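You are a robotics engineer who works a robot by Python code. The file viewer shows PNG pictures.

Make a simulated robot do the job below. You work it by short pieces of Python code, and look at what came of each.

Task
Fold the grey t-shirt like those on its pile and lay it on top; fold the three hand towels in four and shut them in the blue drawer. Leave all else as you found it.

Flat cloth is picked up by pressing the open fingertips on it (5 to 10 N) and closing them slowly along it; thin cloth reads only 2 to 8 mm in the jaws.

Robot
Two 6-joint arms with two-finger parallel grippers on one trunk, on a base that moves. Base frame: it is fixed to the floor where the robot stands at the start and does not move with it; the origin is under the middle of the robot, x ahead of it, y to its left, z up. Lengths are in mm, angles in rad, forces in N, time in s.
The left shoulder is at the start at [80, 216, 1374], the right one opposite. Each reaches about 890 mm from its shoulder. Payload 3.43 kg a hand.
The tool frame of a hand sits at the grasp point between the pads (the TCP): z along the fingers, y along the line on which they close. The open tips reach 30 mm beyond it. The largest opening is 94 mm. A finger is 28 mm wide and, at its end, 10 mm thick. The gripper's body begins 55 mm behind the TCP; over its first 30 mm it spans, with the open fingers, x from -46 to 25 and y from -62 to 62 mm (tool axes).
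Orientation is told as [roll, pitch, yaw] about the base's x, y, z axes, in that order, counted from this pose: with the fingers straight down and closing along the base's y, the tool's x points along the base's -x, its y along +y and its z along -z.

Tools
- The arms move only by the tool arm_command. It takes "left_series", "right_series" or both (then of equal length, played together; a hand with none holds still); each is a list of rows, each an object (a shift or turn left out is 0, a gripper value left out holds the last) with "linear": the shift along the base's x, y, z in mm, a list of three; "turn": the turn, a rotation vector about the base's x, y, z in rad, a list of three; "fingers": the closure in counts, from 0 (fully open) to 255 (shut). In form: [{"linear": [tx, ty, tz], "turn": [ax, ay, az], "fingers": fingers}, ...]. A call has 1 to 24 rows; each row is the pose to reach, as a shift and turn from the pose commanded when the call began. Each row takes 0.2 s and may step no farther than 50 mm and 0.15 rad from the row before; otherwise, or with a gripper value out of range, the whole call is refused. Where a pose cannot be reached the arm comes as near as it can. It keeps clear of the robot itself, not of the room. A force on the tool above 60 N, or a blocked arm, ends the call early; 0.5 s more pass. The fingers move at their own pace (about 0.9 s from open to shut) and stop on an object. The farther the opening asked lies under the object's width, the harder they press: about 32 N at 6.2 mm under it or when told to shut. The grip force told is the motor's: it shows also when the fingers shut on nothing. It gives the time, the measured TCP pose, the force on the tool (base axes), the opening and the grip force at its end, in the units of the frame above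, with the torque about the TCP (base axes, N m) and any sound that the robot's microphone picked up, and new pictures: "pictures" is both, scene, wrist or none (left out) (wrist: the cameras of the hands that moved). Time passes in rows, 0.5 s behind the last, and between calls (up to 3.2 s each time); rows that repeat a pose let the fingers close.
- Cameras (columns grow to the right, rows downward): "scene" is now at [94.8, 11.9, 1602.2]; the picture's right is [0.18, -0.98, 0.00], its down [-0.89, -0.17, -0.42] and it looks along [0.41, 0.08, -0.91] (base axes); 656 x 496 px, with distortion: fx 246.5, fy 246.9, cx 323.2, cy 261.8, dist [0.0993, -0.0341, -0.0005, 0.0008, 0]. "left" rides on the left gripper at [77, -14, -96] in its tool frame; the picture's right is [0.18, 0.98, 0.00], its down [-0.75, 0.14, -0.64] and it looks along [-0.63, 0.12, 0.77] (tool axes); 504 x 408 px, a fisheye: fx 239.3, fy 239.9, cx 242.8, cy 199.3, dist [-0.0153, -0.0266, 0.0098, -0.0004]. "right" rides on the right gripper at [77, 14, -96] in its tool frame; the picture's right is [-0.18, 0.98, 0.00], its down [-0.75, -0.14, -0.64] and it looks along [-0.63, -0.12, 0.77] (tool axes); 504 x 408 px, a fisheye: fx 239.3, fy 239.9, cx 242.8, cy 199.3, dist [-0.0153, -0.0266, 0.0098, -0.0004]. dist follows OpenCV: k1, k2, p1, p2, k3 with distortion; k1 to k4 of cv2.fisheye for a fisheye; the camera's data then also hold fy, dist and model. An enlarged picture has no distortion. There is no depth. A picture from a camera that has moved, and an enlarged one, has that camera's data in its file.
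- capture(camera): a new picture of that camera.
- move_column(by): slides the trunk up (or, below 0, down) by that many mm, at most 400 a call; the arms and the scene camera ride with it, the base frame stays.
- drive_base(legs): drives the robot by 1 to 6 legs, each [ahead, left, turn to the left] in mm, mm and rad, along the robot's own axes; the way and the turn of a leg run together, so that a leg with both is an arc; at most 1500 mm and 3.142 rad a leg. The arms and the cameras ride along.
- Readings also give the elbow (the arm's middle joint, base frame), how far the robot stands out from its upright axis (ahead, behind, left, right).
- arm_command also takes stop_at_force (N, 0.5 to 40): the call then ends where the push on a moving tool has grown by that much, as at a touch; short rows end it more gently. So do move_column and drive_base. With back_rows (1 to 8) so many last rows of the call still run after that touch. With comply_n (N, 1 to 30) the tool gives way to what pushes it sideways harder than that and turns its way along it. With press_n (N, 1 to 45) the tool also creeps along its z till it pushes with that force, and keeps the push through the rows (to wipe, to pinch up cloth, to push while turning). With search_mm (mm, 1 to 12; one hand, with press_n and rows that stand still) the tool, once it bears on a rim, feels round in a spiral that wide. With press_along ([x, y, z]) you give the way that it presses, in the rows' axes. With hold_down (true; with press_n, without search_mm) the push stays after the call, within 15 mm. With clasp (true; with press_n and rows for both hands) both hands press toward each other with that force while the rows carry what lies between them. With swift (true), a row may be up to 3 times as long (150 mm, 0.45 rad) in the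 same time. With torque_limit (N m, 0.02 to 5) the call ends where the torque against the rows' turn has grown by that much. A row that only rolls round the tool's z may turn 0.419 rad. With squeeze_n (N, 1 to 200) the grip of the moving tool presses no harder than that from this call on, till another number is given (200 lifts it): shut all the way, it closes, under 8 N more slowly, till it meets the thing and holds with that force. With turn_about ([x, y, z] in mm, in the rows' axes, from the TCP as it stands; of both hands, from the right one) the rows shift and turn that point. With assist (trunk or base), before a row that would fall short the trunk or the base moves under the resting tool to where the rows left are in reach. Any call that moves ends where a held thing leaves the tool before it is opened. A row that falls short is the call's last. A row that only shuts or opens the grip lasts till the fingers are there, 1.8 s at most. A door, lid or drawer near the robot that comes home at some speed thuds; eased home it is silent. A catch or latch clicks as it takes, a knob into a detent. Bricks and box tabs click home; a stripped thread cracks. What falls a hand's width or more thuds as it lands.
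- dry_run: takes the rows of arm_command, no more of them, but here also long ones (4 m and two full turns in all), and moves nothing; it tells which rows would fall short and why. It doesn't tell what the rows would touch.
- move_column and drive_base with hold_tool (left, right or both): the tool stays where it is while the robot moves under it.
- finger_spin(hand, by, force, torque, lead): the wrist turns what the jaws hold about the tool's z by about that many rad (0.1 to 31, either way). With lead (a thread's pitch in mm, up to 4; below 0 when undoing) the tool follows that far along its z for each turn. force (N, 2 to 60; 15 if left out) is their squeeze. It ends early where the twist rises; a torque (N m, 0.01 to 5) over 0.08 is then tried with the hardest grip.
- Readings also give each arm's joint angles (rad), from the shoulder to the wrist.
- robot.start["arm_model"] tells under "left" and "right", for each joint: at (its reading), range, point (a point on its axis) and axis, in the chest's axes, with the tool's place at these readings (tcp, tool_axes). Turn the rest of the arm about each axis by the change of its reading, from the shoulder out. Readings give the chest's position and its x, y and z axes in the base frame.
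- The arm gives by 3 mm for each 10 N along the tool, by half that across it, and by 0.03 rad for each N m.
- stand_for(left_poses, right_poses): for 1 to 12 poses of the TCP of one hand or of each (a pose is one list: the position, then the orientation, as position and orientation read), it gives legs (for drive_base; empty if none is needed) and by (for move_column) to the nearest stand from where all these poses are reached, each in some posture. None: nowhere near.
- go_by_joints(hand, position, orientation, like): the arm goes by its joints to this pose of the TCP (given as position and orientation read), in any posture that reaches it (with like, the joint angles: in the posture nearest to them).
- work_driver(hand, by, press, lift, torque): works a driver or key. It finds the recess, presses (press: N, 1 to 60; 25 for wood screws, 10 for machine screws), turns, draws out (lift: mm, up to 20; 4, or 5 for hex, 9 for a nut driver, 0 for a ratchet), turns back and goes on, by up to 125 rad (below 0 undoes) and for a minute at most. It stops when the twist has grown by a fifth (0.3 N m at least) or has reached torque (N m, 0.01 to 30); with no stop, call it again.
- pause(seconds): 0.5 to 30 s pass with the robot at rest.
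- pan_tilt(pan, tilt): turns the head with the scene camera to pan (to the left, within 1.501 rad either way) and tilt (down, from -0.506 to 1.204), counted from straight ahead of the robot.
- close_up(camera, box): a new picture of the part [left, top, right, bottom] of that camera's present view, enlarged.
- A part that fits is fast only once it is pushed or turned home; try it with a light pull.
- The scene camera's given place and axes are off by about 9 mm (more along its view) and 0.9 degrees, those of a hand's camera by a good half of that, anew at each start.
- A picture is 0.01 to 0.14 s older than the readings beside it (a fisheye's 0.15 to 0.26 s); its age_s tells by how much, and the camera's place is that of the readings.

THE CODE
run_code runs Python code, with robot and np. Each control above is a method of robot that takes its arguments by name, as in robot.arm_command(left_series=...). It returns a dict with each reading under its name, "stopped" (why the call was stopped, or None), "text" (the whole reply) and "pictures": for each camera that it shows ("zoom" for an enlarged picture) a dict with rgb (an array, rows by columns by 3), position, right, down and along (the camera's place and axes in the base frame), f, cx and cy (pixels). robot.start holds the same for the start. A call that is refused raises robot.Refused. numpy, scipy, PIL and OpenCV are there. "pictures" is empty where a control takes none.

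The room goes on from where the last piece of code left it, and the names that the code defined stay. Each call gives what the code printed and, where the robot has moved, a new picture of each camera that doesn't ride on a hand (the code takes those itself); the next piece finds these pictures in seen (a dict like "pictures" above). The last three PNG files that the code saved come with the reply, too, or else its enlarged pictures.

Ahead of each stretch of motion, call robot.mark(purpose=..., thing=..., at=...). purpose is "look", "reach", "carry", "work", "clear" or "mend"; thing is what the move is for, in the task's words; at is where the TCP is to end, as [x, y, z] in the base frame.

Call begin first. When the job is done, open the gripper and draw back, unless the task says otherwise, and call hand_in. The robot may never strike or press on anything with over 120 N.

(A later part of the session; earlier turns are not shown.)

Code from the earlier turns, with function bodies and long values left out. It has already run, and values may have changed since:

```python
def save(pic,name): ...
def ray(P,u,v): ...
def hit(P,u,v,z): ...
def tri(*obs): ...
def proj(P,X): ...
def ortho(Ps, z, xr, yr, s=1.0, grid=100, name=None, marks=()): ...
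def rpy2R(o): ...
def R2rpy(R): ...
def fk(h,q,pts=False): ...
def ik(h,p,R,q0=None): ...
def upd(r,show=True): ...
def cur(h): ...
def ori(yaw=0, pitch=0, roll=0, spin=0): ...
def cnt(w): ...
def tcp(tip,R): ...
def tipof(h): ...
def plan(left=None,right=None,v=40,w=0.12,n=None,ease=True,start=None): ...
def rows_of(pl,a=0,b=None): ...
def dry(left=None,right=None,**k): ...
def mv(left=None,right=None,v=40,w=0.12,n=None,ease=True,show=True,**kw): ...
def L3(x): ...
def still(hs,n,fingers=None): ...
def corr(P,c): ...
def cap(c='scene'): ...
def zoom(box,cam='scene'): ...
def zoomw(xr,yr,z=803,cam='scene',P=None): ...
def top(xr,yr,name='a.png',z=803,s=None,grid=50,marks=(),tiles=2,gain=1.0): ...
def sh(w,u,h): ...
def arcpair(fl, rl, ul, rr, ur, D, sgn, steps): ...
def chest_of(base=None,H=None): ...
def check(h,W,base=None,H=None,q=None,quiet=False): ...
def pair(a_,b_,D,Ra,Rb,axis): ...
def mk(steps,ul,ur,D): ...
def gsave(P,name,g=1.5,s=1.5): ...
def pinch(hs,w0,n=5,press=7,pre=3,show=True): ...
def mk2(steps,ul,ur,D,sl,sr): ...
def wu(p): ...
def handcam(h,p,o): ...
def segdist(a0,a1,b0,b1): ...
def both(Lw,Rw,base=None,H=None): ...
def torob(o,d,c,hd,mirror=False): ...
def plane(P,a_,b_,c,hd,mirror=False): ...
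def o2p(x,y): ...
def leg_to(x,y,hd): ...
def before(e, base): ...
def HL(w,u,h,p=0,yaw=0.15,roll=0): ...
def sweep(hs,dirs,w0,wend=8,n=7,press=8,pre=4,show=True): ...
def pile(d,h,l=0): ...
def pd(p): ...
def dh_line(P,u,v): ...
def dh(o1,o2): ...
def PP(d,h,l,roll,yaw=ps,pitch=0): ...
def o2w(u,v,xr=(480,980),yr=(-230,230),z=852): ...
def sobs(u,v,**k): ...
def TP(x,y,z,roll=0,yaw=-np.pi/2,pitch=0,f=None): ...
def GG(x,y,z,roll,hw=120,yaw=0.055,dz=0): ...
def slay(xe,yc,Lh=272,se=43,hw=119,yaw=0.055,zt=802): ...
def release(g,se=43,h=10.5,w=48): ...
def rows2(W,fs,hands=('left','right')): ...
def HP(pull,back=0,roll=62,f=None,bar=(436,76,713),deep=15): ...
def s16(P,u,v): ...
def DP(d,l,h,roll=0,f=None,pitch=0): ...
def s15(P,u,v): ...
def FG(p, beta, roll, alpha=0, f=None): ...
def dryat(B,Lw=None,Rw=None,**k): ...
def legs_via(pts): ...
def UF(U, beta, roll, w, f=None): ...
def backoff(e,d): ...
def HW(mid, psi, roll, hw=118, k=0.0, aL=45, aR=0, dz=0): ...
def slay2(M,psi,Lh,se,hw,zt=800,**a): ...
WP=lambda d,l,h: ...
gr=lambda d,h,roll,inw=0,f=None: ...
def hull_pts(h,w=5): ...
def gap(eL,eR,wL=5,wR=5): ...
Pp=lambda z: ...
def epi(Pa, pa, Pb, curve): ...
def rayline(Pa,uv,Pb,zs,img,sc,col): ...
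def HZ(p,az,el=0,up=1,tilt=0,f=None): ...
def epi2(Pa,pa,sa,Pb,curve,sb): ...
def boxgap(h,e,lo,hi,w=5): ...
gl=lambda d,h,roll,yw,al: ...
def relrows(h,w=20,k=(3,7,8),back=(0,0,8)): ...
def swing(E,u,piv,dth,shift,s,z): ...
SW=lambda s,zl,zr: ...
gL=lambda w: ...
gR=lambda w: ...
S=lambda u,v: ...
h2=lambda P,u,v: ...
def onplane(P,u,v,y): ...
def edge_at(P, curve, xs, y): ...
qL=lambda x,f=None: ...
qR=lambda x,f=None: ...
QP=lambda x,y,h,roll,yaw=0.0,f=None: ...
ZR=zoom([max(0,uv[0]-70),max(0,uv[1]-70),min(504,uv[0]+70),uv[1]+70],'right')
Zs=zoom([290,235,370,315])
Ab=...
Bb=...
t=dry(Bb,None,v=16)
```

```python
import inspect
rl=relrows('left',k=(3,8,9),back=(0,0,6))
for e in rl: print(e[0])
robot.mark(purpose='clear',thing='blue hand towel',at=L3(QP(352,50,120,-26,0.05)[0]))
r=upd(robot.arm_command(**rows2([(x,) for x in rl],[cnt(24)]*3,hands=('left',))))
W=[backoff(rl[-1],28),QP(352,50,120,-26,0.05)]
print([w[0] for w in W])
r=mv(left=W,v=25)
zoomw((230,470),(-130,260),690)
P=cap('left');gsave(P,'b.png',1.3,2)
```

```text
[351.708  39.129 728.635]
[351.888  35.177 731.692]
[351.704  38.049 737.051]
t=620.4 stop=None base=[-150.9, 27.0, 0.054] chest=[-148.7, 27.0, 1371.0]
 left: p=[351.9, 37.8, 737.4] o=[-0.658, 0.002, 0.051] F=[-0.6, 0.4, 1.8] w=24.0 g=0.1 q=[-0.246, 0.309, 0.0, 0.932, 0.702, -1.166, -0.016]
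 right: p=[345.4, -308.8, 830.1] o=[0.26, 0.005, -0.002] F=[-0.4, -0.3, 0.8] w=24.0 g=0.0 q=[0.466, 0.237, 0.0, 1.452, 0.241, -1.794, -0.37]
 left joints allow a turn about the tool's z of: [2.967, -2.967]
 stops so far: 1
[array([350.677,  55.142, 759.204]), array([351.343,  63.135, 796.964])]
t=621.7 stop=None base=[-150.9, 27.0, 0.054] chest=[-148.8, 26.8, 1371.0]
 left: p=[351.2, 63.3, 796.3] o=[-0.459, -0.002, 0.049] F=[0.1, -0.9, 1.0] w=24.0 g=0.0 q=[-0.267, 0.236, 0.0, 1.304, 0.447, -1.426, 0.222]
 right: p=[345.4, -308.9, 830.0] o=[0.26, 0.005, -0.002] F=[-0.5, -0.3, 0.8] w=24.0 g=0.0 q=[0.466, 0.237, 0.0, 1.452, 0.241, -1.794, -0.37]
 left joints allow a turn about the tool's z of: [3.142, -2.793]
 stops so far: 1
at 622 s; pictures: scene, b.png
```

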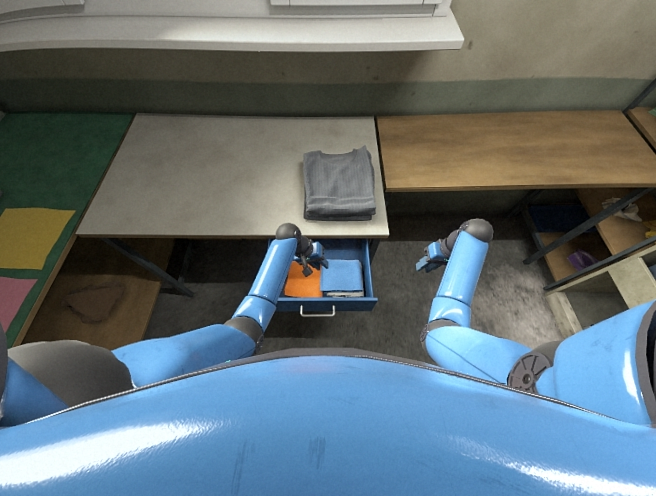

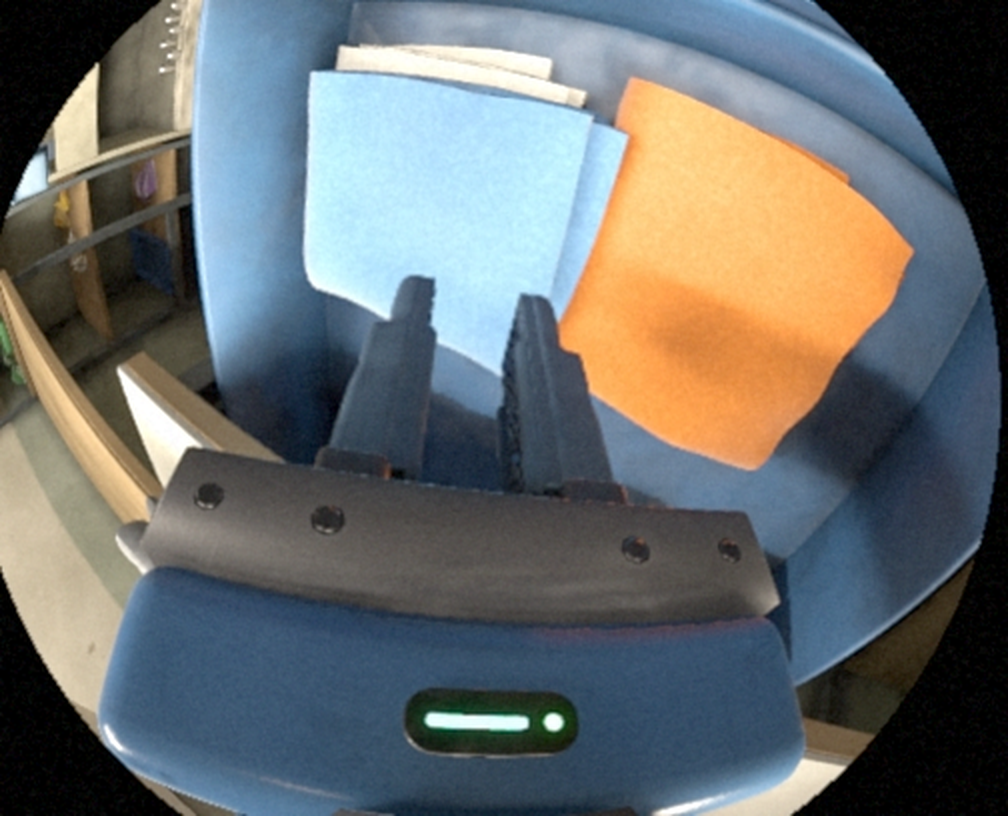

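```python
P=zoomw((220,470),(-140,270),685);gsave(P,'a.png',1.3,2)
P2=zoom([130,10,340,200],'left');gsave(P2,'b.png',1.0,2)
P3=zoom([270,20,480,250],'left');gsave(P3,'c.png',1.0,2)
```

```text
at 622 s; pictures: a.png, b.png, c.png
```

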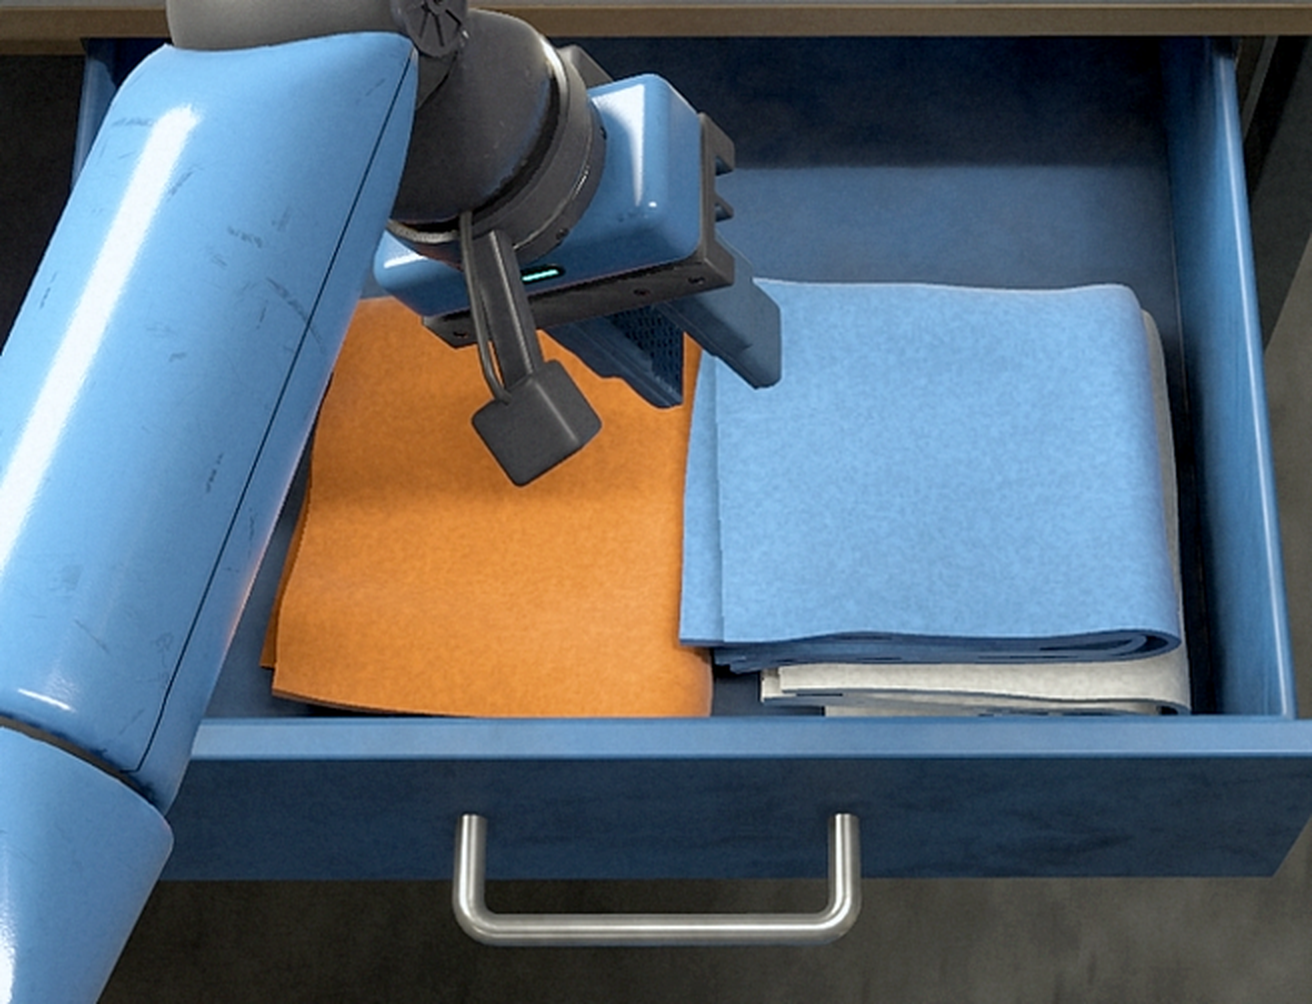

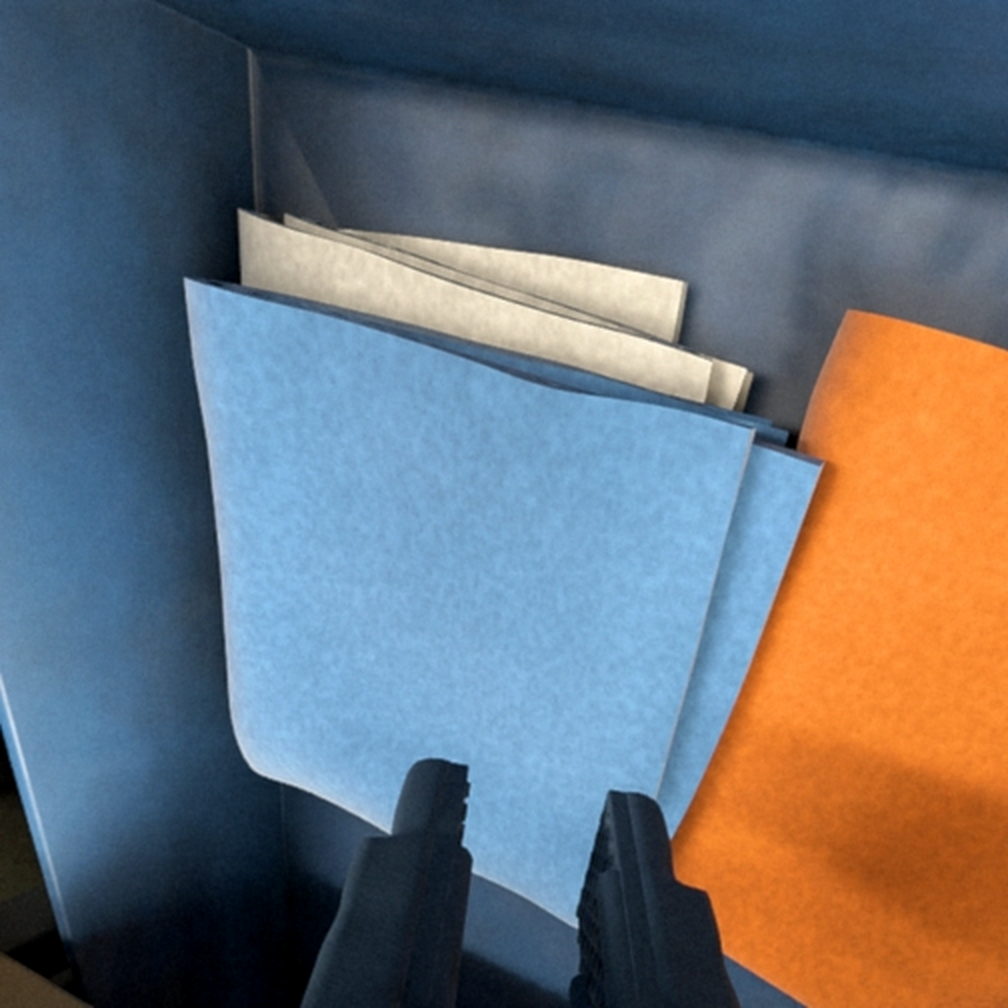

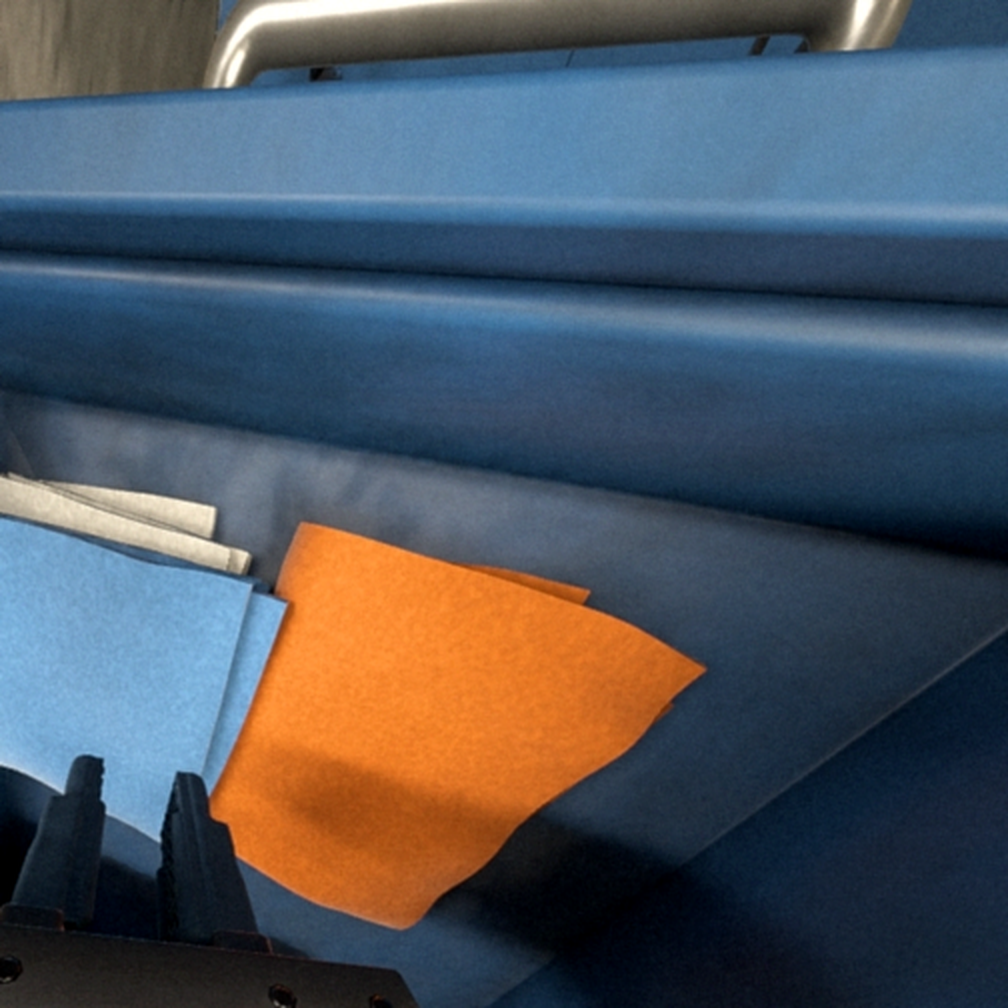

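```python
print(P2['rgb'].shape,P3['rgb'].shape)
def hh(P,u,v,z,s=2): return np.round(hit(P,u/s,v/s,z),0)
print('white L1',hh(P2,686,282,654),'L2',hh(P2,753,372,662),'L4',hh(P2,712,360,672))
print('blue L4',hh(P2,754,430,698),'L3',hh(P2,824,462,692),'L1',hh(P2,788,432,680))
print('orange L1',hh(P3,588,590,654),'L4',hh(P3,706,668,668),'L2',hh(P3,673,703,660),'spine near',hh(P3,302,523,680),'far open',hh(P3,412,928,668))
```

```text
(504, 504, 3) (504, 504, 3)
white L1 [263.  12. 654.] L2 [275.  37. 662.] L4 [275.  29. 672.]
blue L4 [283.  50. 698.] L3 [285.  65. 692.] L1 [282.  53. 680.]
orange L1 [254. 164. 654.] L4 [266. 208. 668.] L2 [278. 213. 660.] spine near [260.  57. 680.] far open [417. 203. 668.]
at 622 s; pictures: none, as the robot has not moved
```

```python
W=[QP(348,105,85,-8,0.05),QP(346,124,50,0,0.05),QP(346,124,27,0,0.05)]
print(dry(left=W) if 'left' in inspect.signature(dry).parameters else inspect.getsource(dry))
```

```text
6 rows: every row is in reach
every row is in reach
at 622 s; pictures: scene
```

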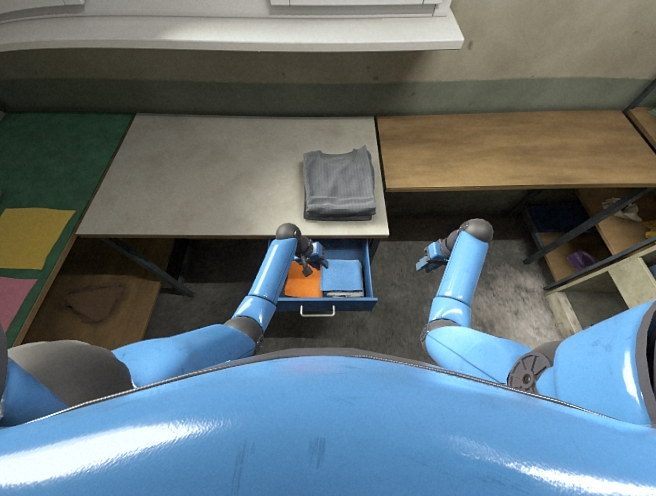

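```python
print(dry(left=W+[QP(346,124,5,0,0.05),QP(344,160,5,0,0.05),QP(344,105,0,10,0.05)]))
robot.mark(purpose='mend',thing='orange hand towel',at=L3(QP(344,160,14,0,0.05)[0]))
r=mv(left=W,v=30)
r=upd(robot.arm_command(**still(['left'],5),press_n=5))
print(tipof('left'))
P=cap('left');gsave(P,'b.png',1.2,2)
```

```text
9 rows: every row is in reach
every row is in reach
t=623.5 stop=None base=[-150.9, 27.0, 0.054] chest=[-148.8, 26.9, 1371.0]
 left: p=[345.8, 123.8, 707.2] o=[0.003, -0.002, 0.049] F=[0.3, -0.2, 0.6] w=24.0 g=0.1 q=[-0.335, 0.323, 0.0, 0.958, -0.003, -1.279, 0.332]
 right: p=[345.4, -308.8, 830.0] o=[0.26, 0.005, -0.002] F=[-0.4, -0.4, 0.7] w=24.0 g=0.1 q=[0.466, 0.237, 0.0, 1.452, 0.241, -1.794, -0.37]
 left joints allow a turn about the tool's z of: [3.316, -2.618]
 stops so far: 1
t=624.7 stop=None base=[-150.9, 27.0, 0.054] chest=[-148.8, 26.8, 1371.0]
 left: p=[345.5, 124.0, 701.1] o=[0.003, -0.002, 0.049] F=[-0.2, 1.5, 0.9] w=24.0 g=0.0 q=[-0.335, 0.332, 0.0, 0.922, -0.003, -1.253, 0.332]
 right: p=[345.4, -308.8, 830.0] o=[0.26, 0.005, -0.002] F=[-0.4, -0.4, 0.8] w=24.0 g=0.1 q=[0.466, 0.237, 0.0, 1.452, 0.241, -1.794, -0.37]
 left_mean force: [0.42, 0.63, 0.7]
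 right_mean force: [-0.47, -0.28, 0.8]
 left joints allow a turn about the tool's z of: [3.316, -2.618]
 stops so far: 1
[345.556 124.093 671.1  ]
at 625 s; pictures: scene, b.png
```

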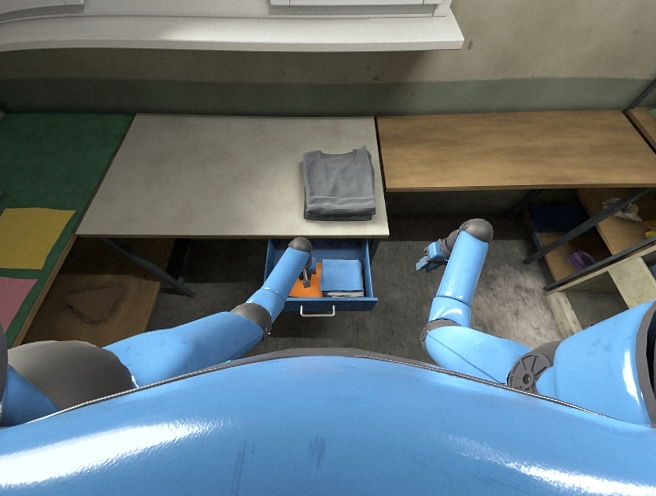

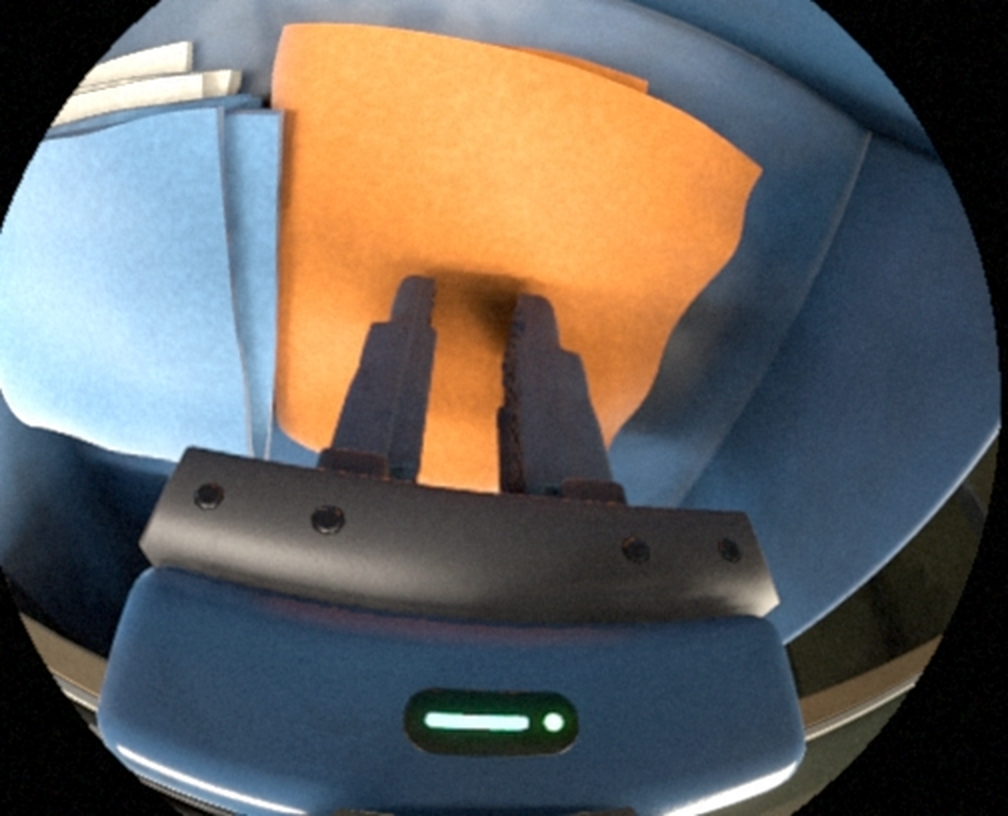

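```python
rows=[{'linear':[0,0,-z]} for z in (3,5,6,6,6,6)]
r=upd(robot.arm_command(left_series=rows,press_n=5))
print(tipof('left'))
if r['left_force'][2]<3.5:
    r=upd(robot.arm_command(**still(['left'],5),press_n=5));print(tipof('left'))
if r['left_force'][2]>=3.5:
    rows=[{'linear':[0.1*s,s,0]} for s in (4,11,19,27,33,35)]
    r=upd(robot.arm_command(left_series=rows,press_n=5));print(tipof('left'))
P=cap('left');gsave(P,'b.png',1.0,2)
P=zoomw((230,470),(-20,270),680);gsave(P,'a.png',1.3,2)
```

```text
t=626.1 stop=None base=[-150.9, 27.0, 0.054] chest=[-149.3, 26.8, 1371.0]
 left: p=[346.3, 123.6, 692.6] o=[0.003, -0.003, 0.049] F=[0.7, 1.5, 5.1] w=24.0 g=0.0 q=[-0.335, 0.353, 0.0, 0.86, -0.005, -1.21, 0.333]
 right: p=[345.1, -308.8, 830.2] o=[0.26, 0.005, -0.002] F=[-0.4, -0.3, 0.8] w=24.0 g=0.1 q=[0.466, 0.237, 0.0, 1.45, 0.241, -1.794, -0.37]
 left_mean force: [0.72, 1.73, 3.92]
 right_mean force: [-0.48, -0.28, 0.79]
 left joints allow a turn about the tool's z of: [3.316, -2.618]
 stops so far: 1
[346.385 123.694 662.6  ]
t=627.8 stop=None base=[-150.9, 27.0, 0.054] chest=[-149.3, 26.5, 1371.0]
 left: p=[349.2, 157.7, 692.2] o=[0.002, -0.002, 0.049] F=[-1.3, -2.9, 5.0] w=24.0 g=0.0 q=[-0.257, 0.332, 0.0, 0.892, -0.002, -1.22, 0.253]
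 right: p=[345.0, -308.3, 829.8] o=[0.26, 0.005, -0.002] F=[-0.5, -0.6, 1.2] w=24.0 g=0.1 q=[0.466, 0.237, 0.0, 1.452, 0.241, -1.792, -0.368]
 left joints allow a turn about the tool's z of: [3.142, -2.618]
 stops so far: 1
[349.257 157.763 662.2  ]
at 628 s; pictures: scene, b.png, a.png
```

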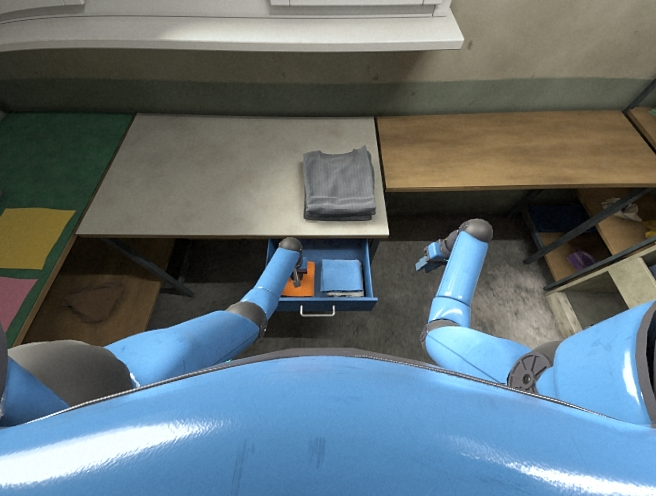

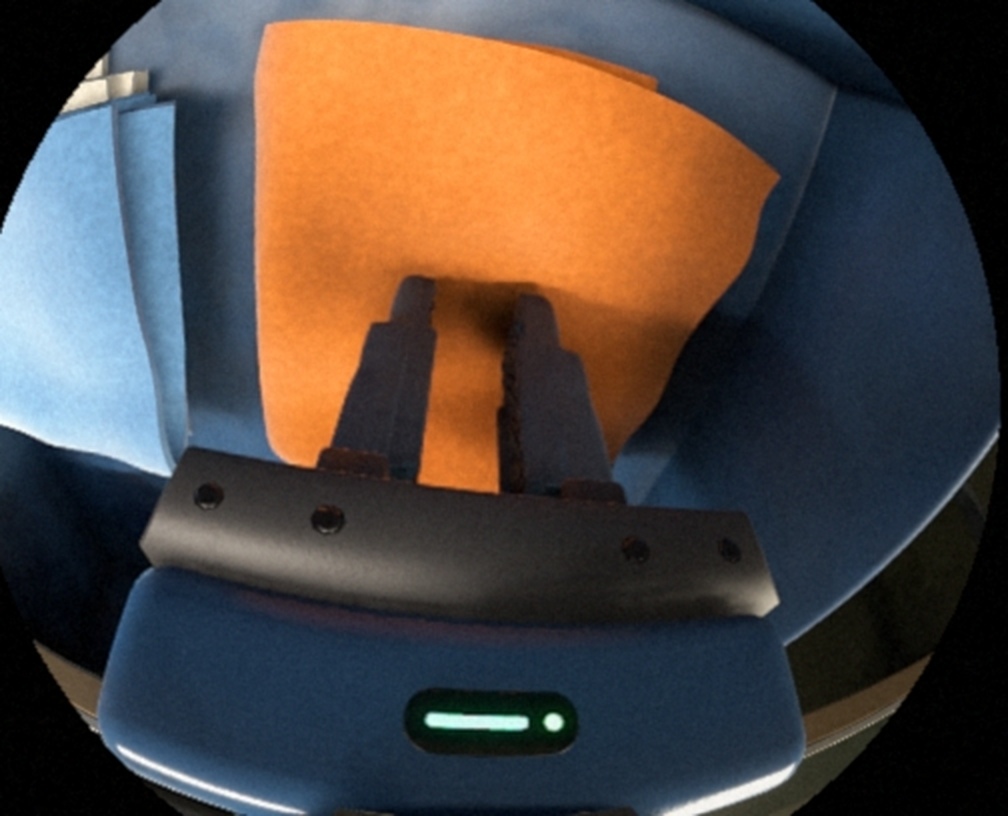

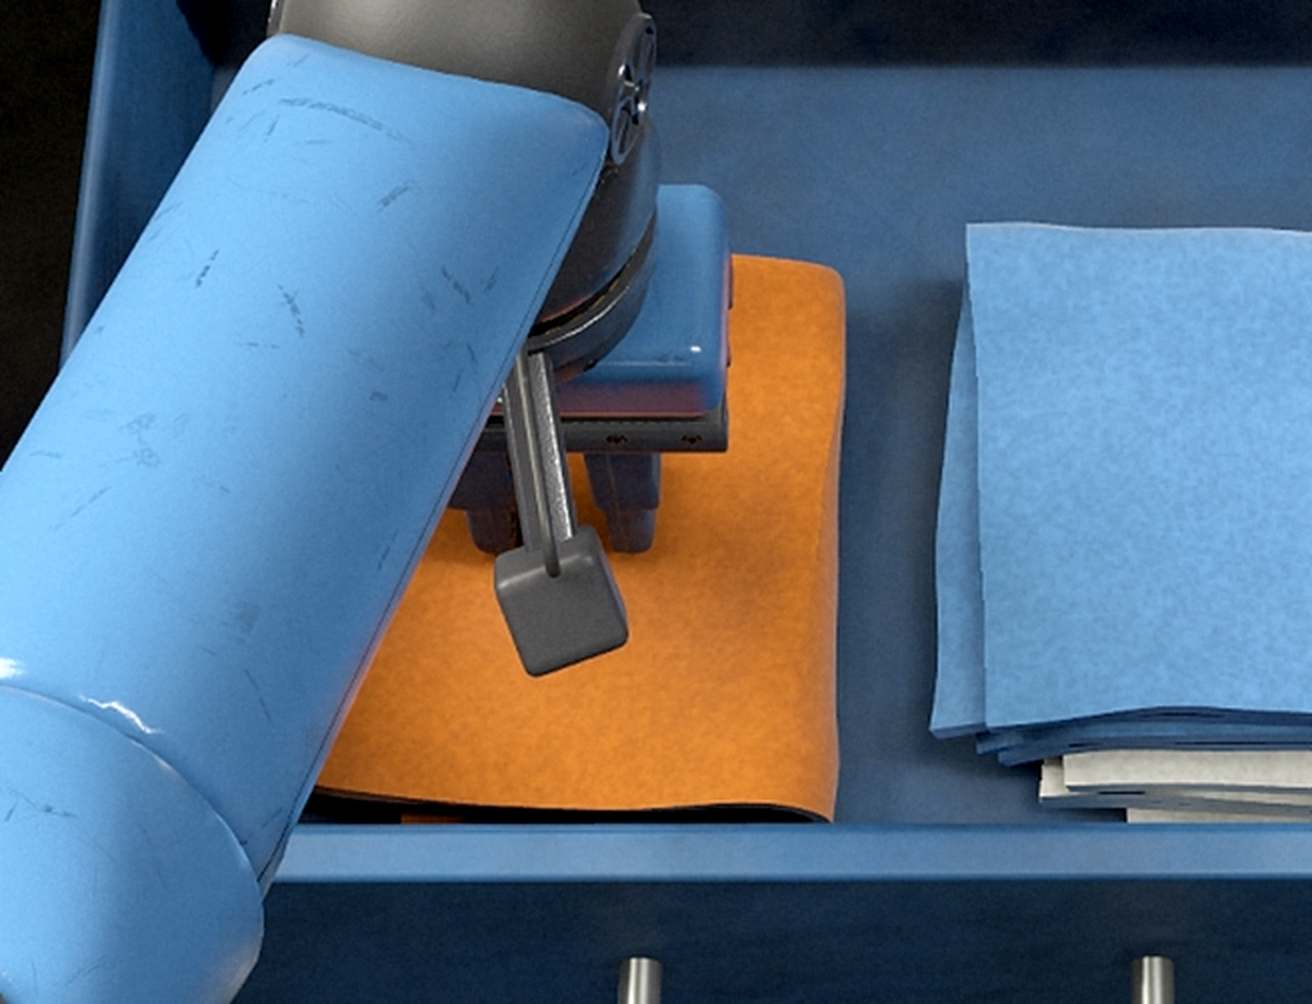

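```python
Pa=zoomw((250,320),(70,215),675);gsave(Pa,'a.png',1.8,2)
Pb=zoom([100,0,230,240],'left');gsave(Pb,'b.png',0.8,2)
for uv in [(838,820),(838,560),(843,290)]: print(hh(P,*uv,675))
print('blue end',hh(P,932,735,690),hh(P,935,560,690),hh(P,968,225,695))
```

```text
[261.  81. 675.]
[331.  85. 675.]
[408.  89. 675.]
blue end [279.  58. 690.] [326.  60. 690.] [418.  56. 695.]
at 628 s; pictures: a.png, b.png
```

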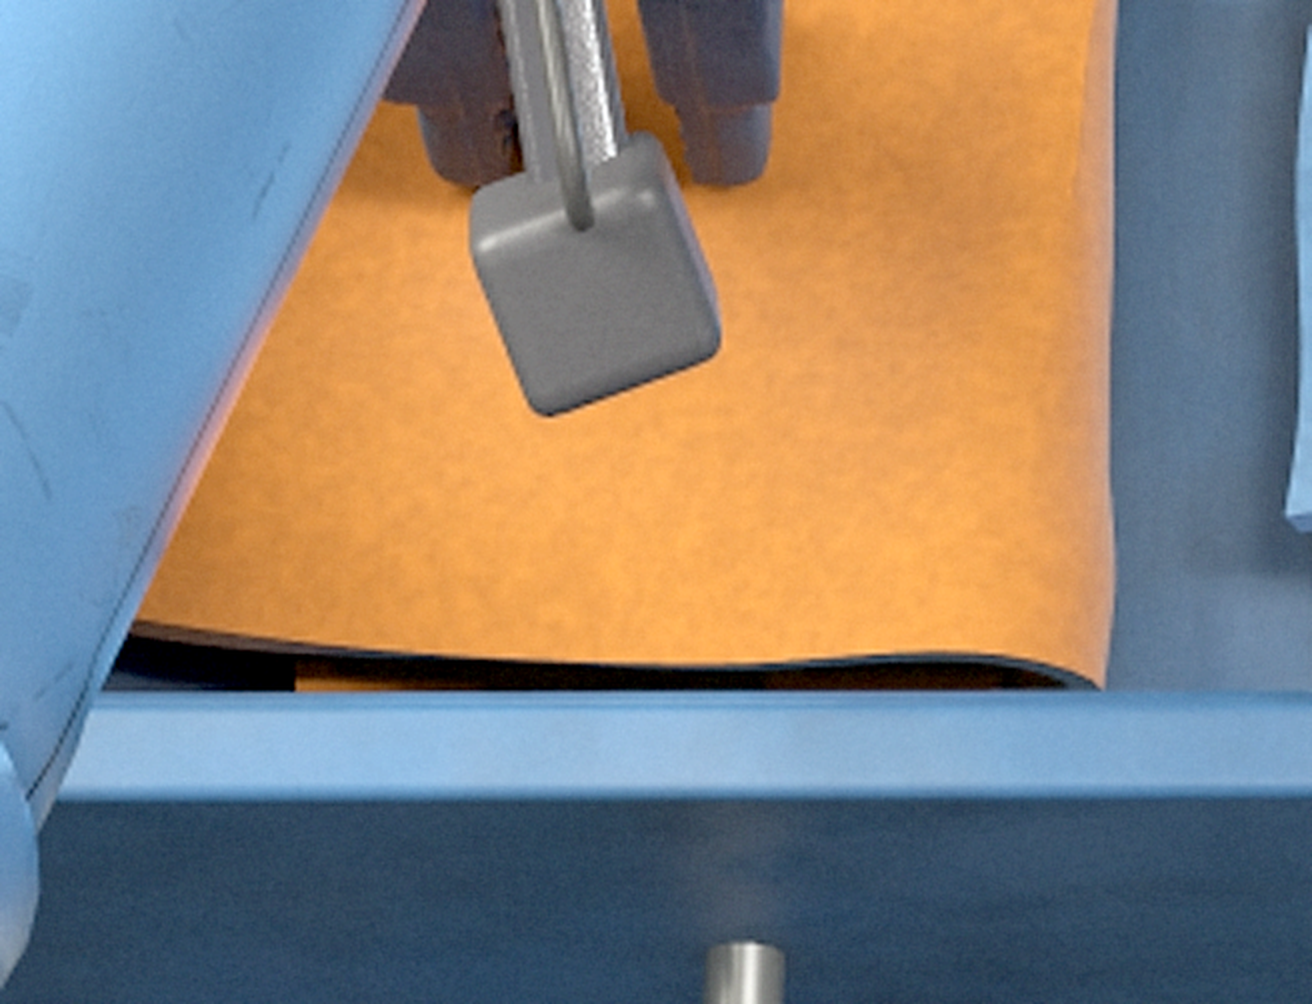

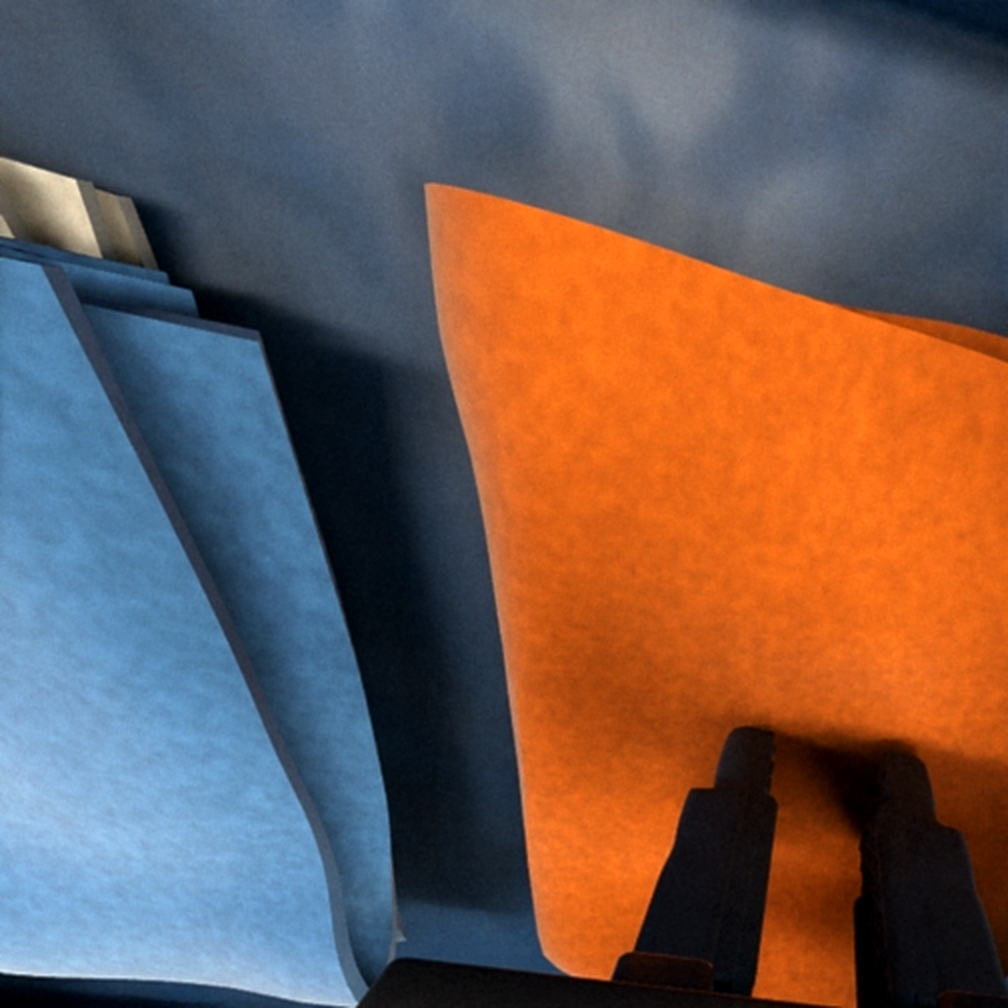

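```python
robot.mark(purpose='mend',thing='orange hand towel',at=[374,163,692])
rows=[{'linear':[s,0.22*s,0]} for s in (4,11,18,24,26)]
r=upd(robot.arm_command(left_series=rows,press_n=5));print(tipof('left'))
Pa=zoomw((265,335),(70,215),675);gsave(Pa,'a.png',2.2,2)
P=zoomw((250,470),(20,270),680);gsave(P,'b.png',1.3,2)
```

```text
t=629.2 stop=None base=[-150.9, 27.0, 0.054] chest=[-149.4, 26.7, 1371.0]
 left: p=[374.6, 164.0, 692.5] o=[0.003, 0.0, 0.049] F=[-1.0, 0.8, 5.1] w=24.0 g=0.1 q=[-0.234, 0.435, 0.0, 0.726, -0.003, -1.161, 0.23]
 right: p=[344.6, -308.3, 829.7] o=[0.26, 0.005, -0.002] F=[-0.6, -0.6, 1.2] w=24.0 g=0.0 q=[0.466, 0.236, 0.0, 1.452, 0.241, -1.792, -0.37]
 left joints allow a turn about the tool's z of: [3.142, -2.793]
 stops so far: 1
[374.596 164.09  662.5  ]
at 629 s; pictures: scene, a.png, b.png
```

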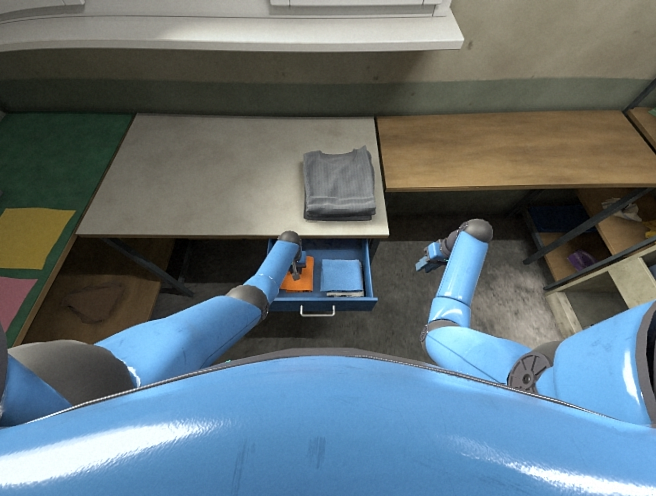

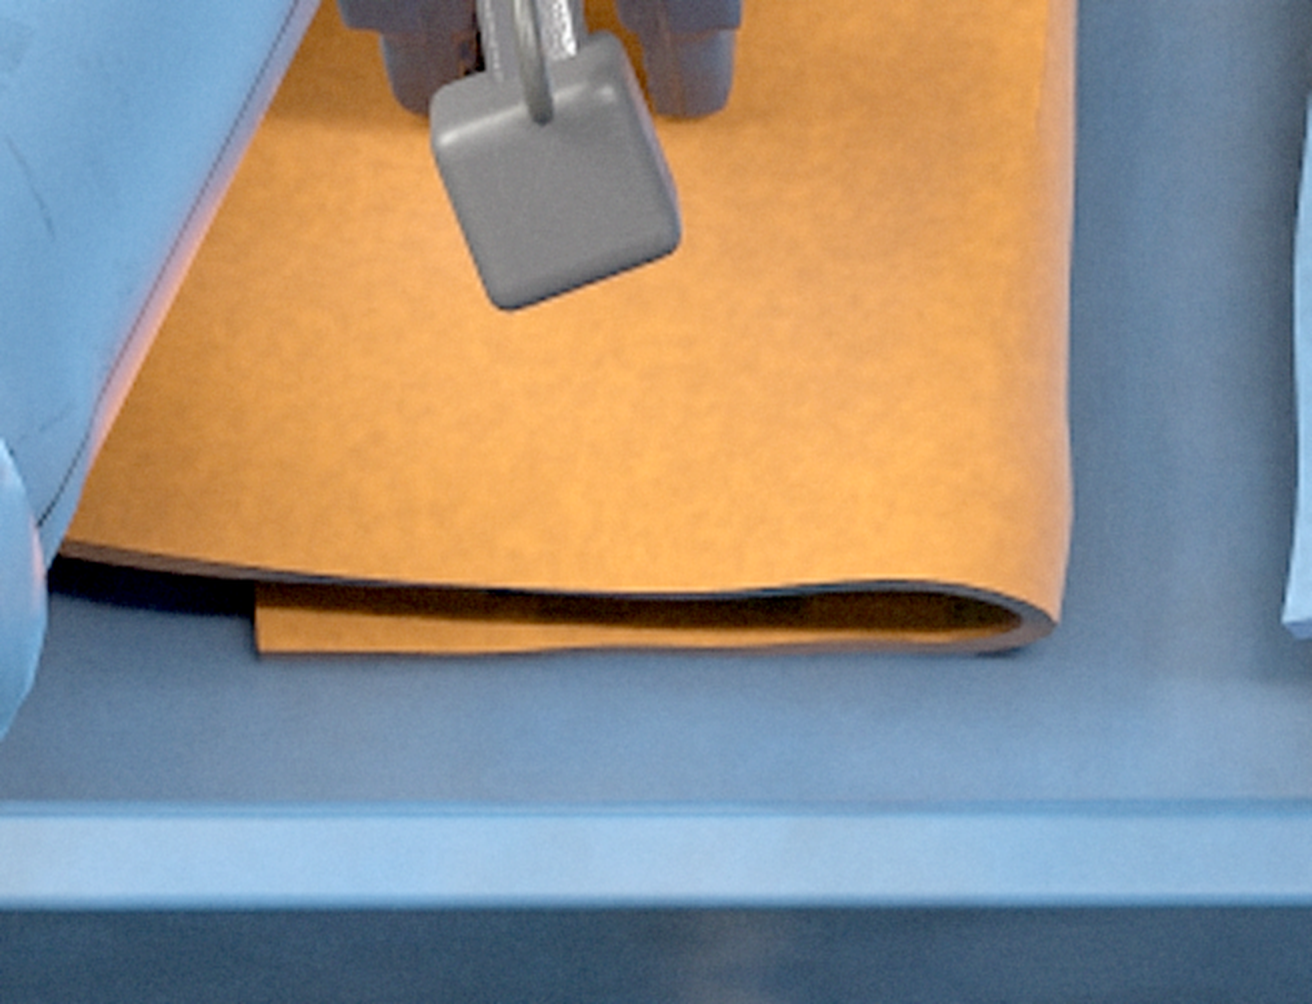

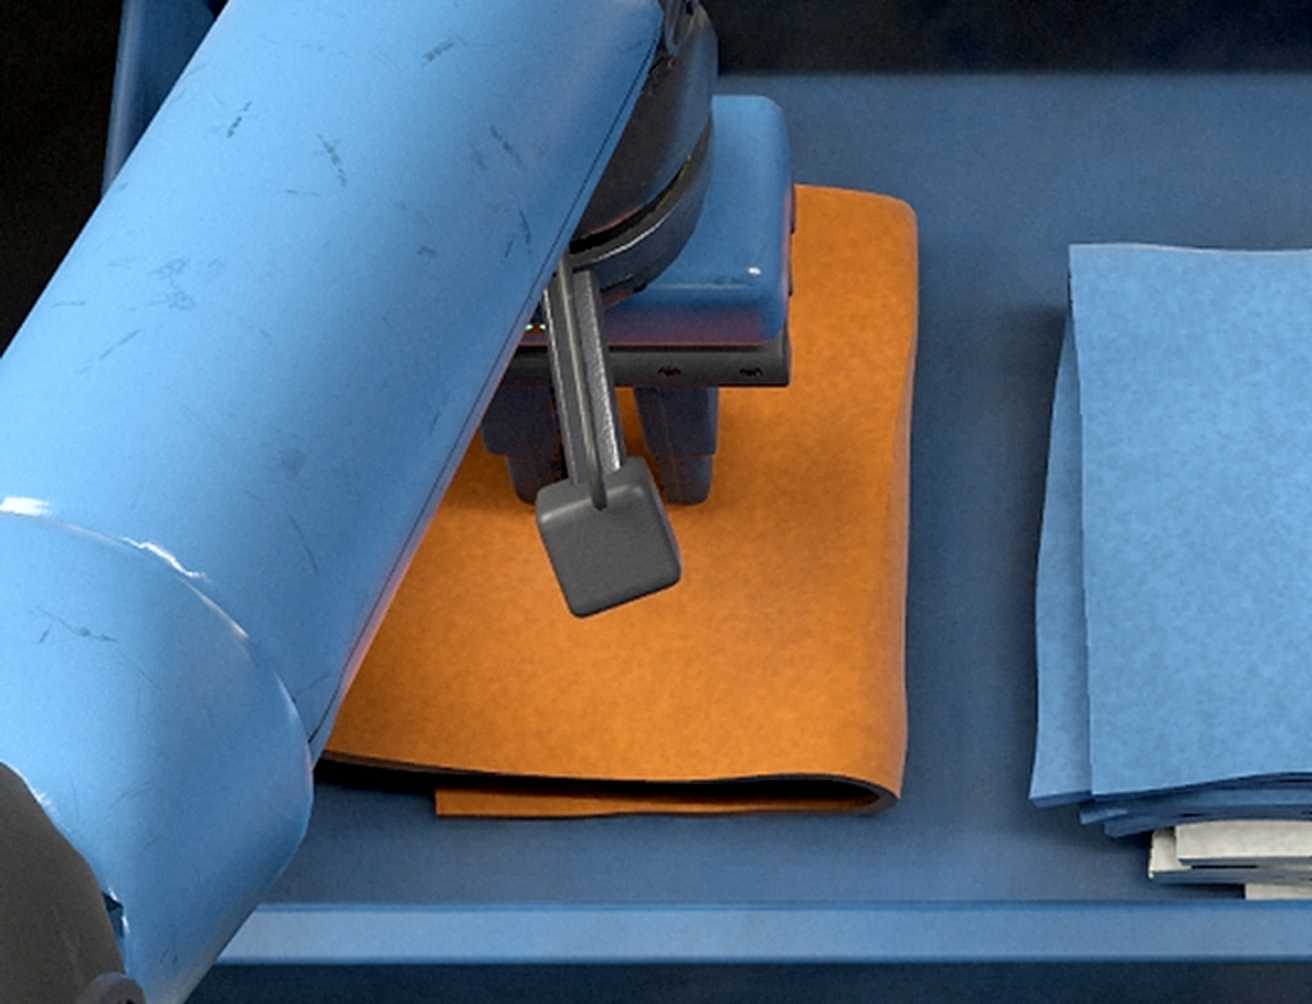

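```python
print('finger outer',hh(P,710,498,663),'spine',hh(P,908,500,664),hh(P,917,230,664),hh(P,902,790,664),'blue',hh(P,1045,500,690),'near',hh(P,700,778,675),'far',hh(P,820,186,675))
Pw=cap('left');gsave(Pw,'b.png',1.0,2)
print(robot.start['arm_model']['left'].keys() if isinstance(robot.start['arm_model']['left'],dict) else robot.start['arm_model']['left'])
print([j['range'] for j in robot.start['arm_model']['left']['joints']])
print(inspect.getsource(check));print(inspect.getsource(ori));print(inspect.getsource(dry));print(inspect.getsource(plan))
```

```text
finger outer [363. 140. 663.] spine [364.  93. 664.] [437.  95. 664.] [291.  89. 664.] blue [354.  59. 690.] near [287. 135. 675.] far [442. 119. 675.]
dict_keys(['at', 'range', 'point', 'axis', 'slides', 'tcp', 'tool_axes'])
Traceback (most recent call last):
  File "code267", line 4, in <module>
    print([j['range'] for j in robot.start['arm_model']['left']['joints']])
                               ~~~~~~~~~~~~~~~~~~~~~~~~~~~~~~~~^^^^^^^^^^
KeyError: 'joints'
at 629 s; pictures: b.png
```

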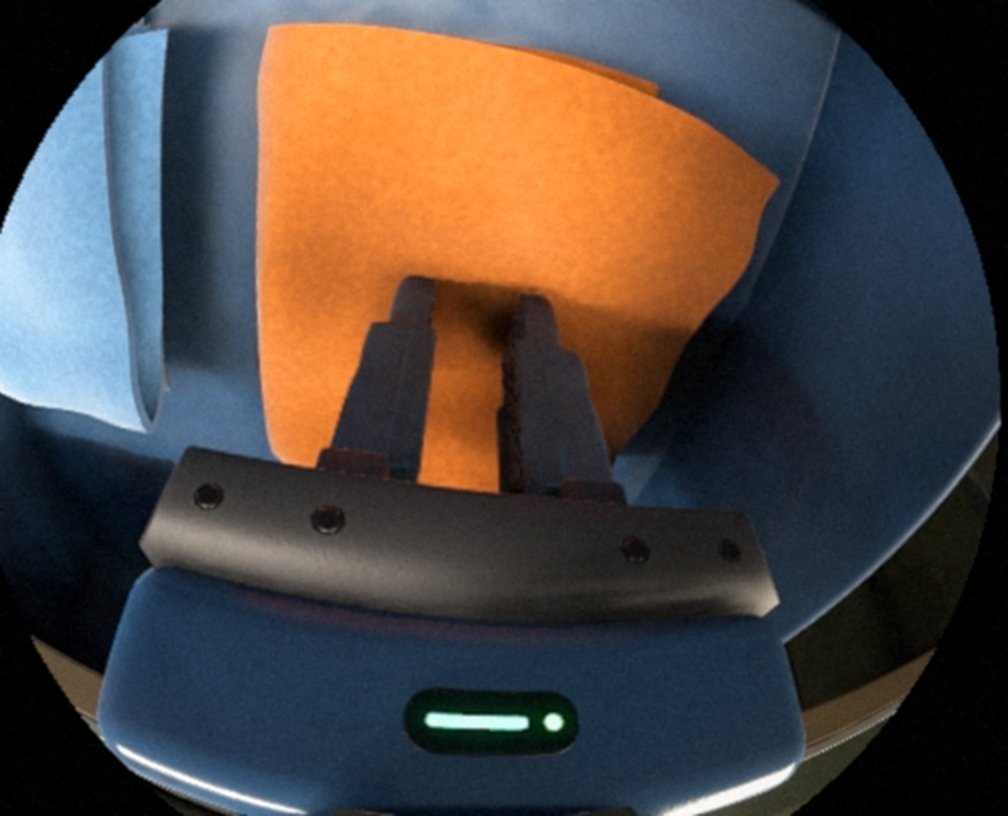

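```python
print(robot.start['arm_model']['left']['range'])
print(hh(Pw,258,290,664),hh(Pw,400,278,663))
```

```text
[[-1.8675, 1.8675], [-1.15192, 2.16421], [0.0, 0.0], [0.03491, 2.56563], [-2.86234, 2.86234], [-2.00713, 2.00713], [-3.00197, 3.00197]]
[375.  92. 664.] [363. 139. 663.]
at 629 s; pictures: none, as the robot has not moved
```

```python
W=[QP(374,160,36,2,0.03),QP(371,120,44,9,0.03,f=46),QP(370,112,30,10,0.03),QP(370,113,11,10,0.03)]
dry(left=W+[QP(370,113,4,10,0.03)])
robot.mark(purpose='mend',thing='orange hand towel',at=L3(W[-1][0]))
r=mv(left=W,v=22)
print(tipof('left'))
Pw=cap('left');gsave(Pw,'b.png',1.0,2)
P=zoomw((250,470),(20,270),680);gsave(P,'a.png',1.3,2)
```

```text
5 rows: left hand would fall short: row 5 (row 5: the arm is stretched; short by 4.0 mm and 0.0 rad; the last pose is in reach with the trunk moved by -100.0 mm; with assist the robot looks for a place from which the rows are in reach)
t=631.1 stop=None base=[-150.9, 27.0, 0.054] chest=[-148.8, 26.6, 1371.0]
 left: p=[371.2, 108.1, 689.8] o=[0.173, 0.003, 0.026] F=[0.0, -0.8, 1.8] w=46.2 g=0.2 q=[-0.419, 0.618, 0.0, 0.374, -0.18, -1.066, 0.485]
 right: p=[345.0, -308.3, 829.6] o=[0.26, 0.005, -0.002] F=[-0.6, -0.6, 1.1] w=24.0 g=0.0 q=[0.466, 0.236, 0.0, 1.452, 0.241, -1.792, -0.37]
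 left joints allow a turn about the tool's z of: [3.491, -2.443]
 stops so far: 1
[370.977 113.26  660.248]
at 631 s; pictures: scene, b.png, a.png
```

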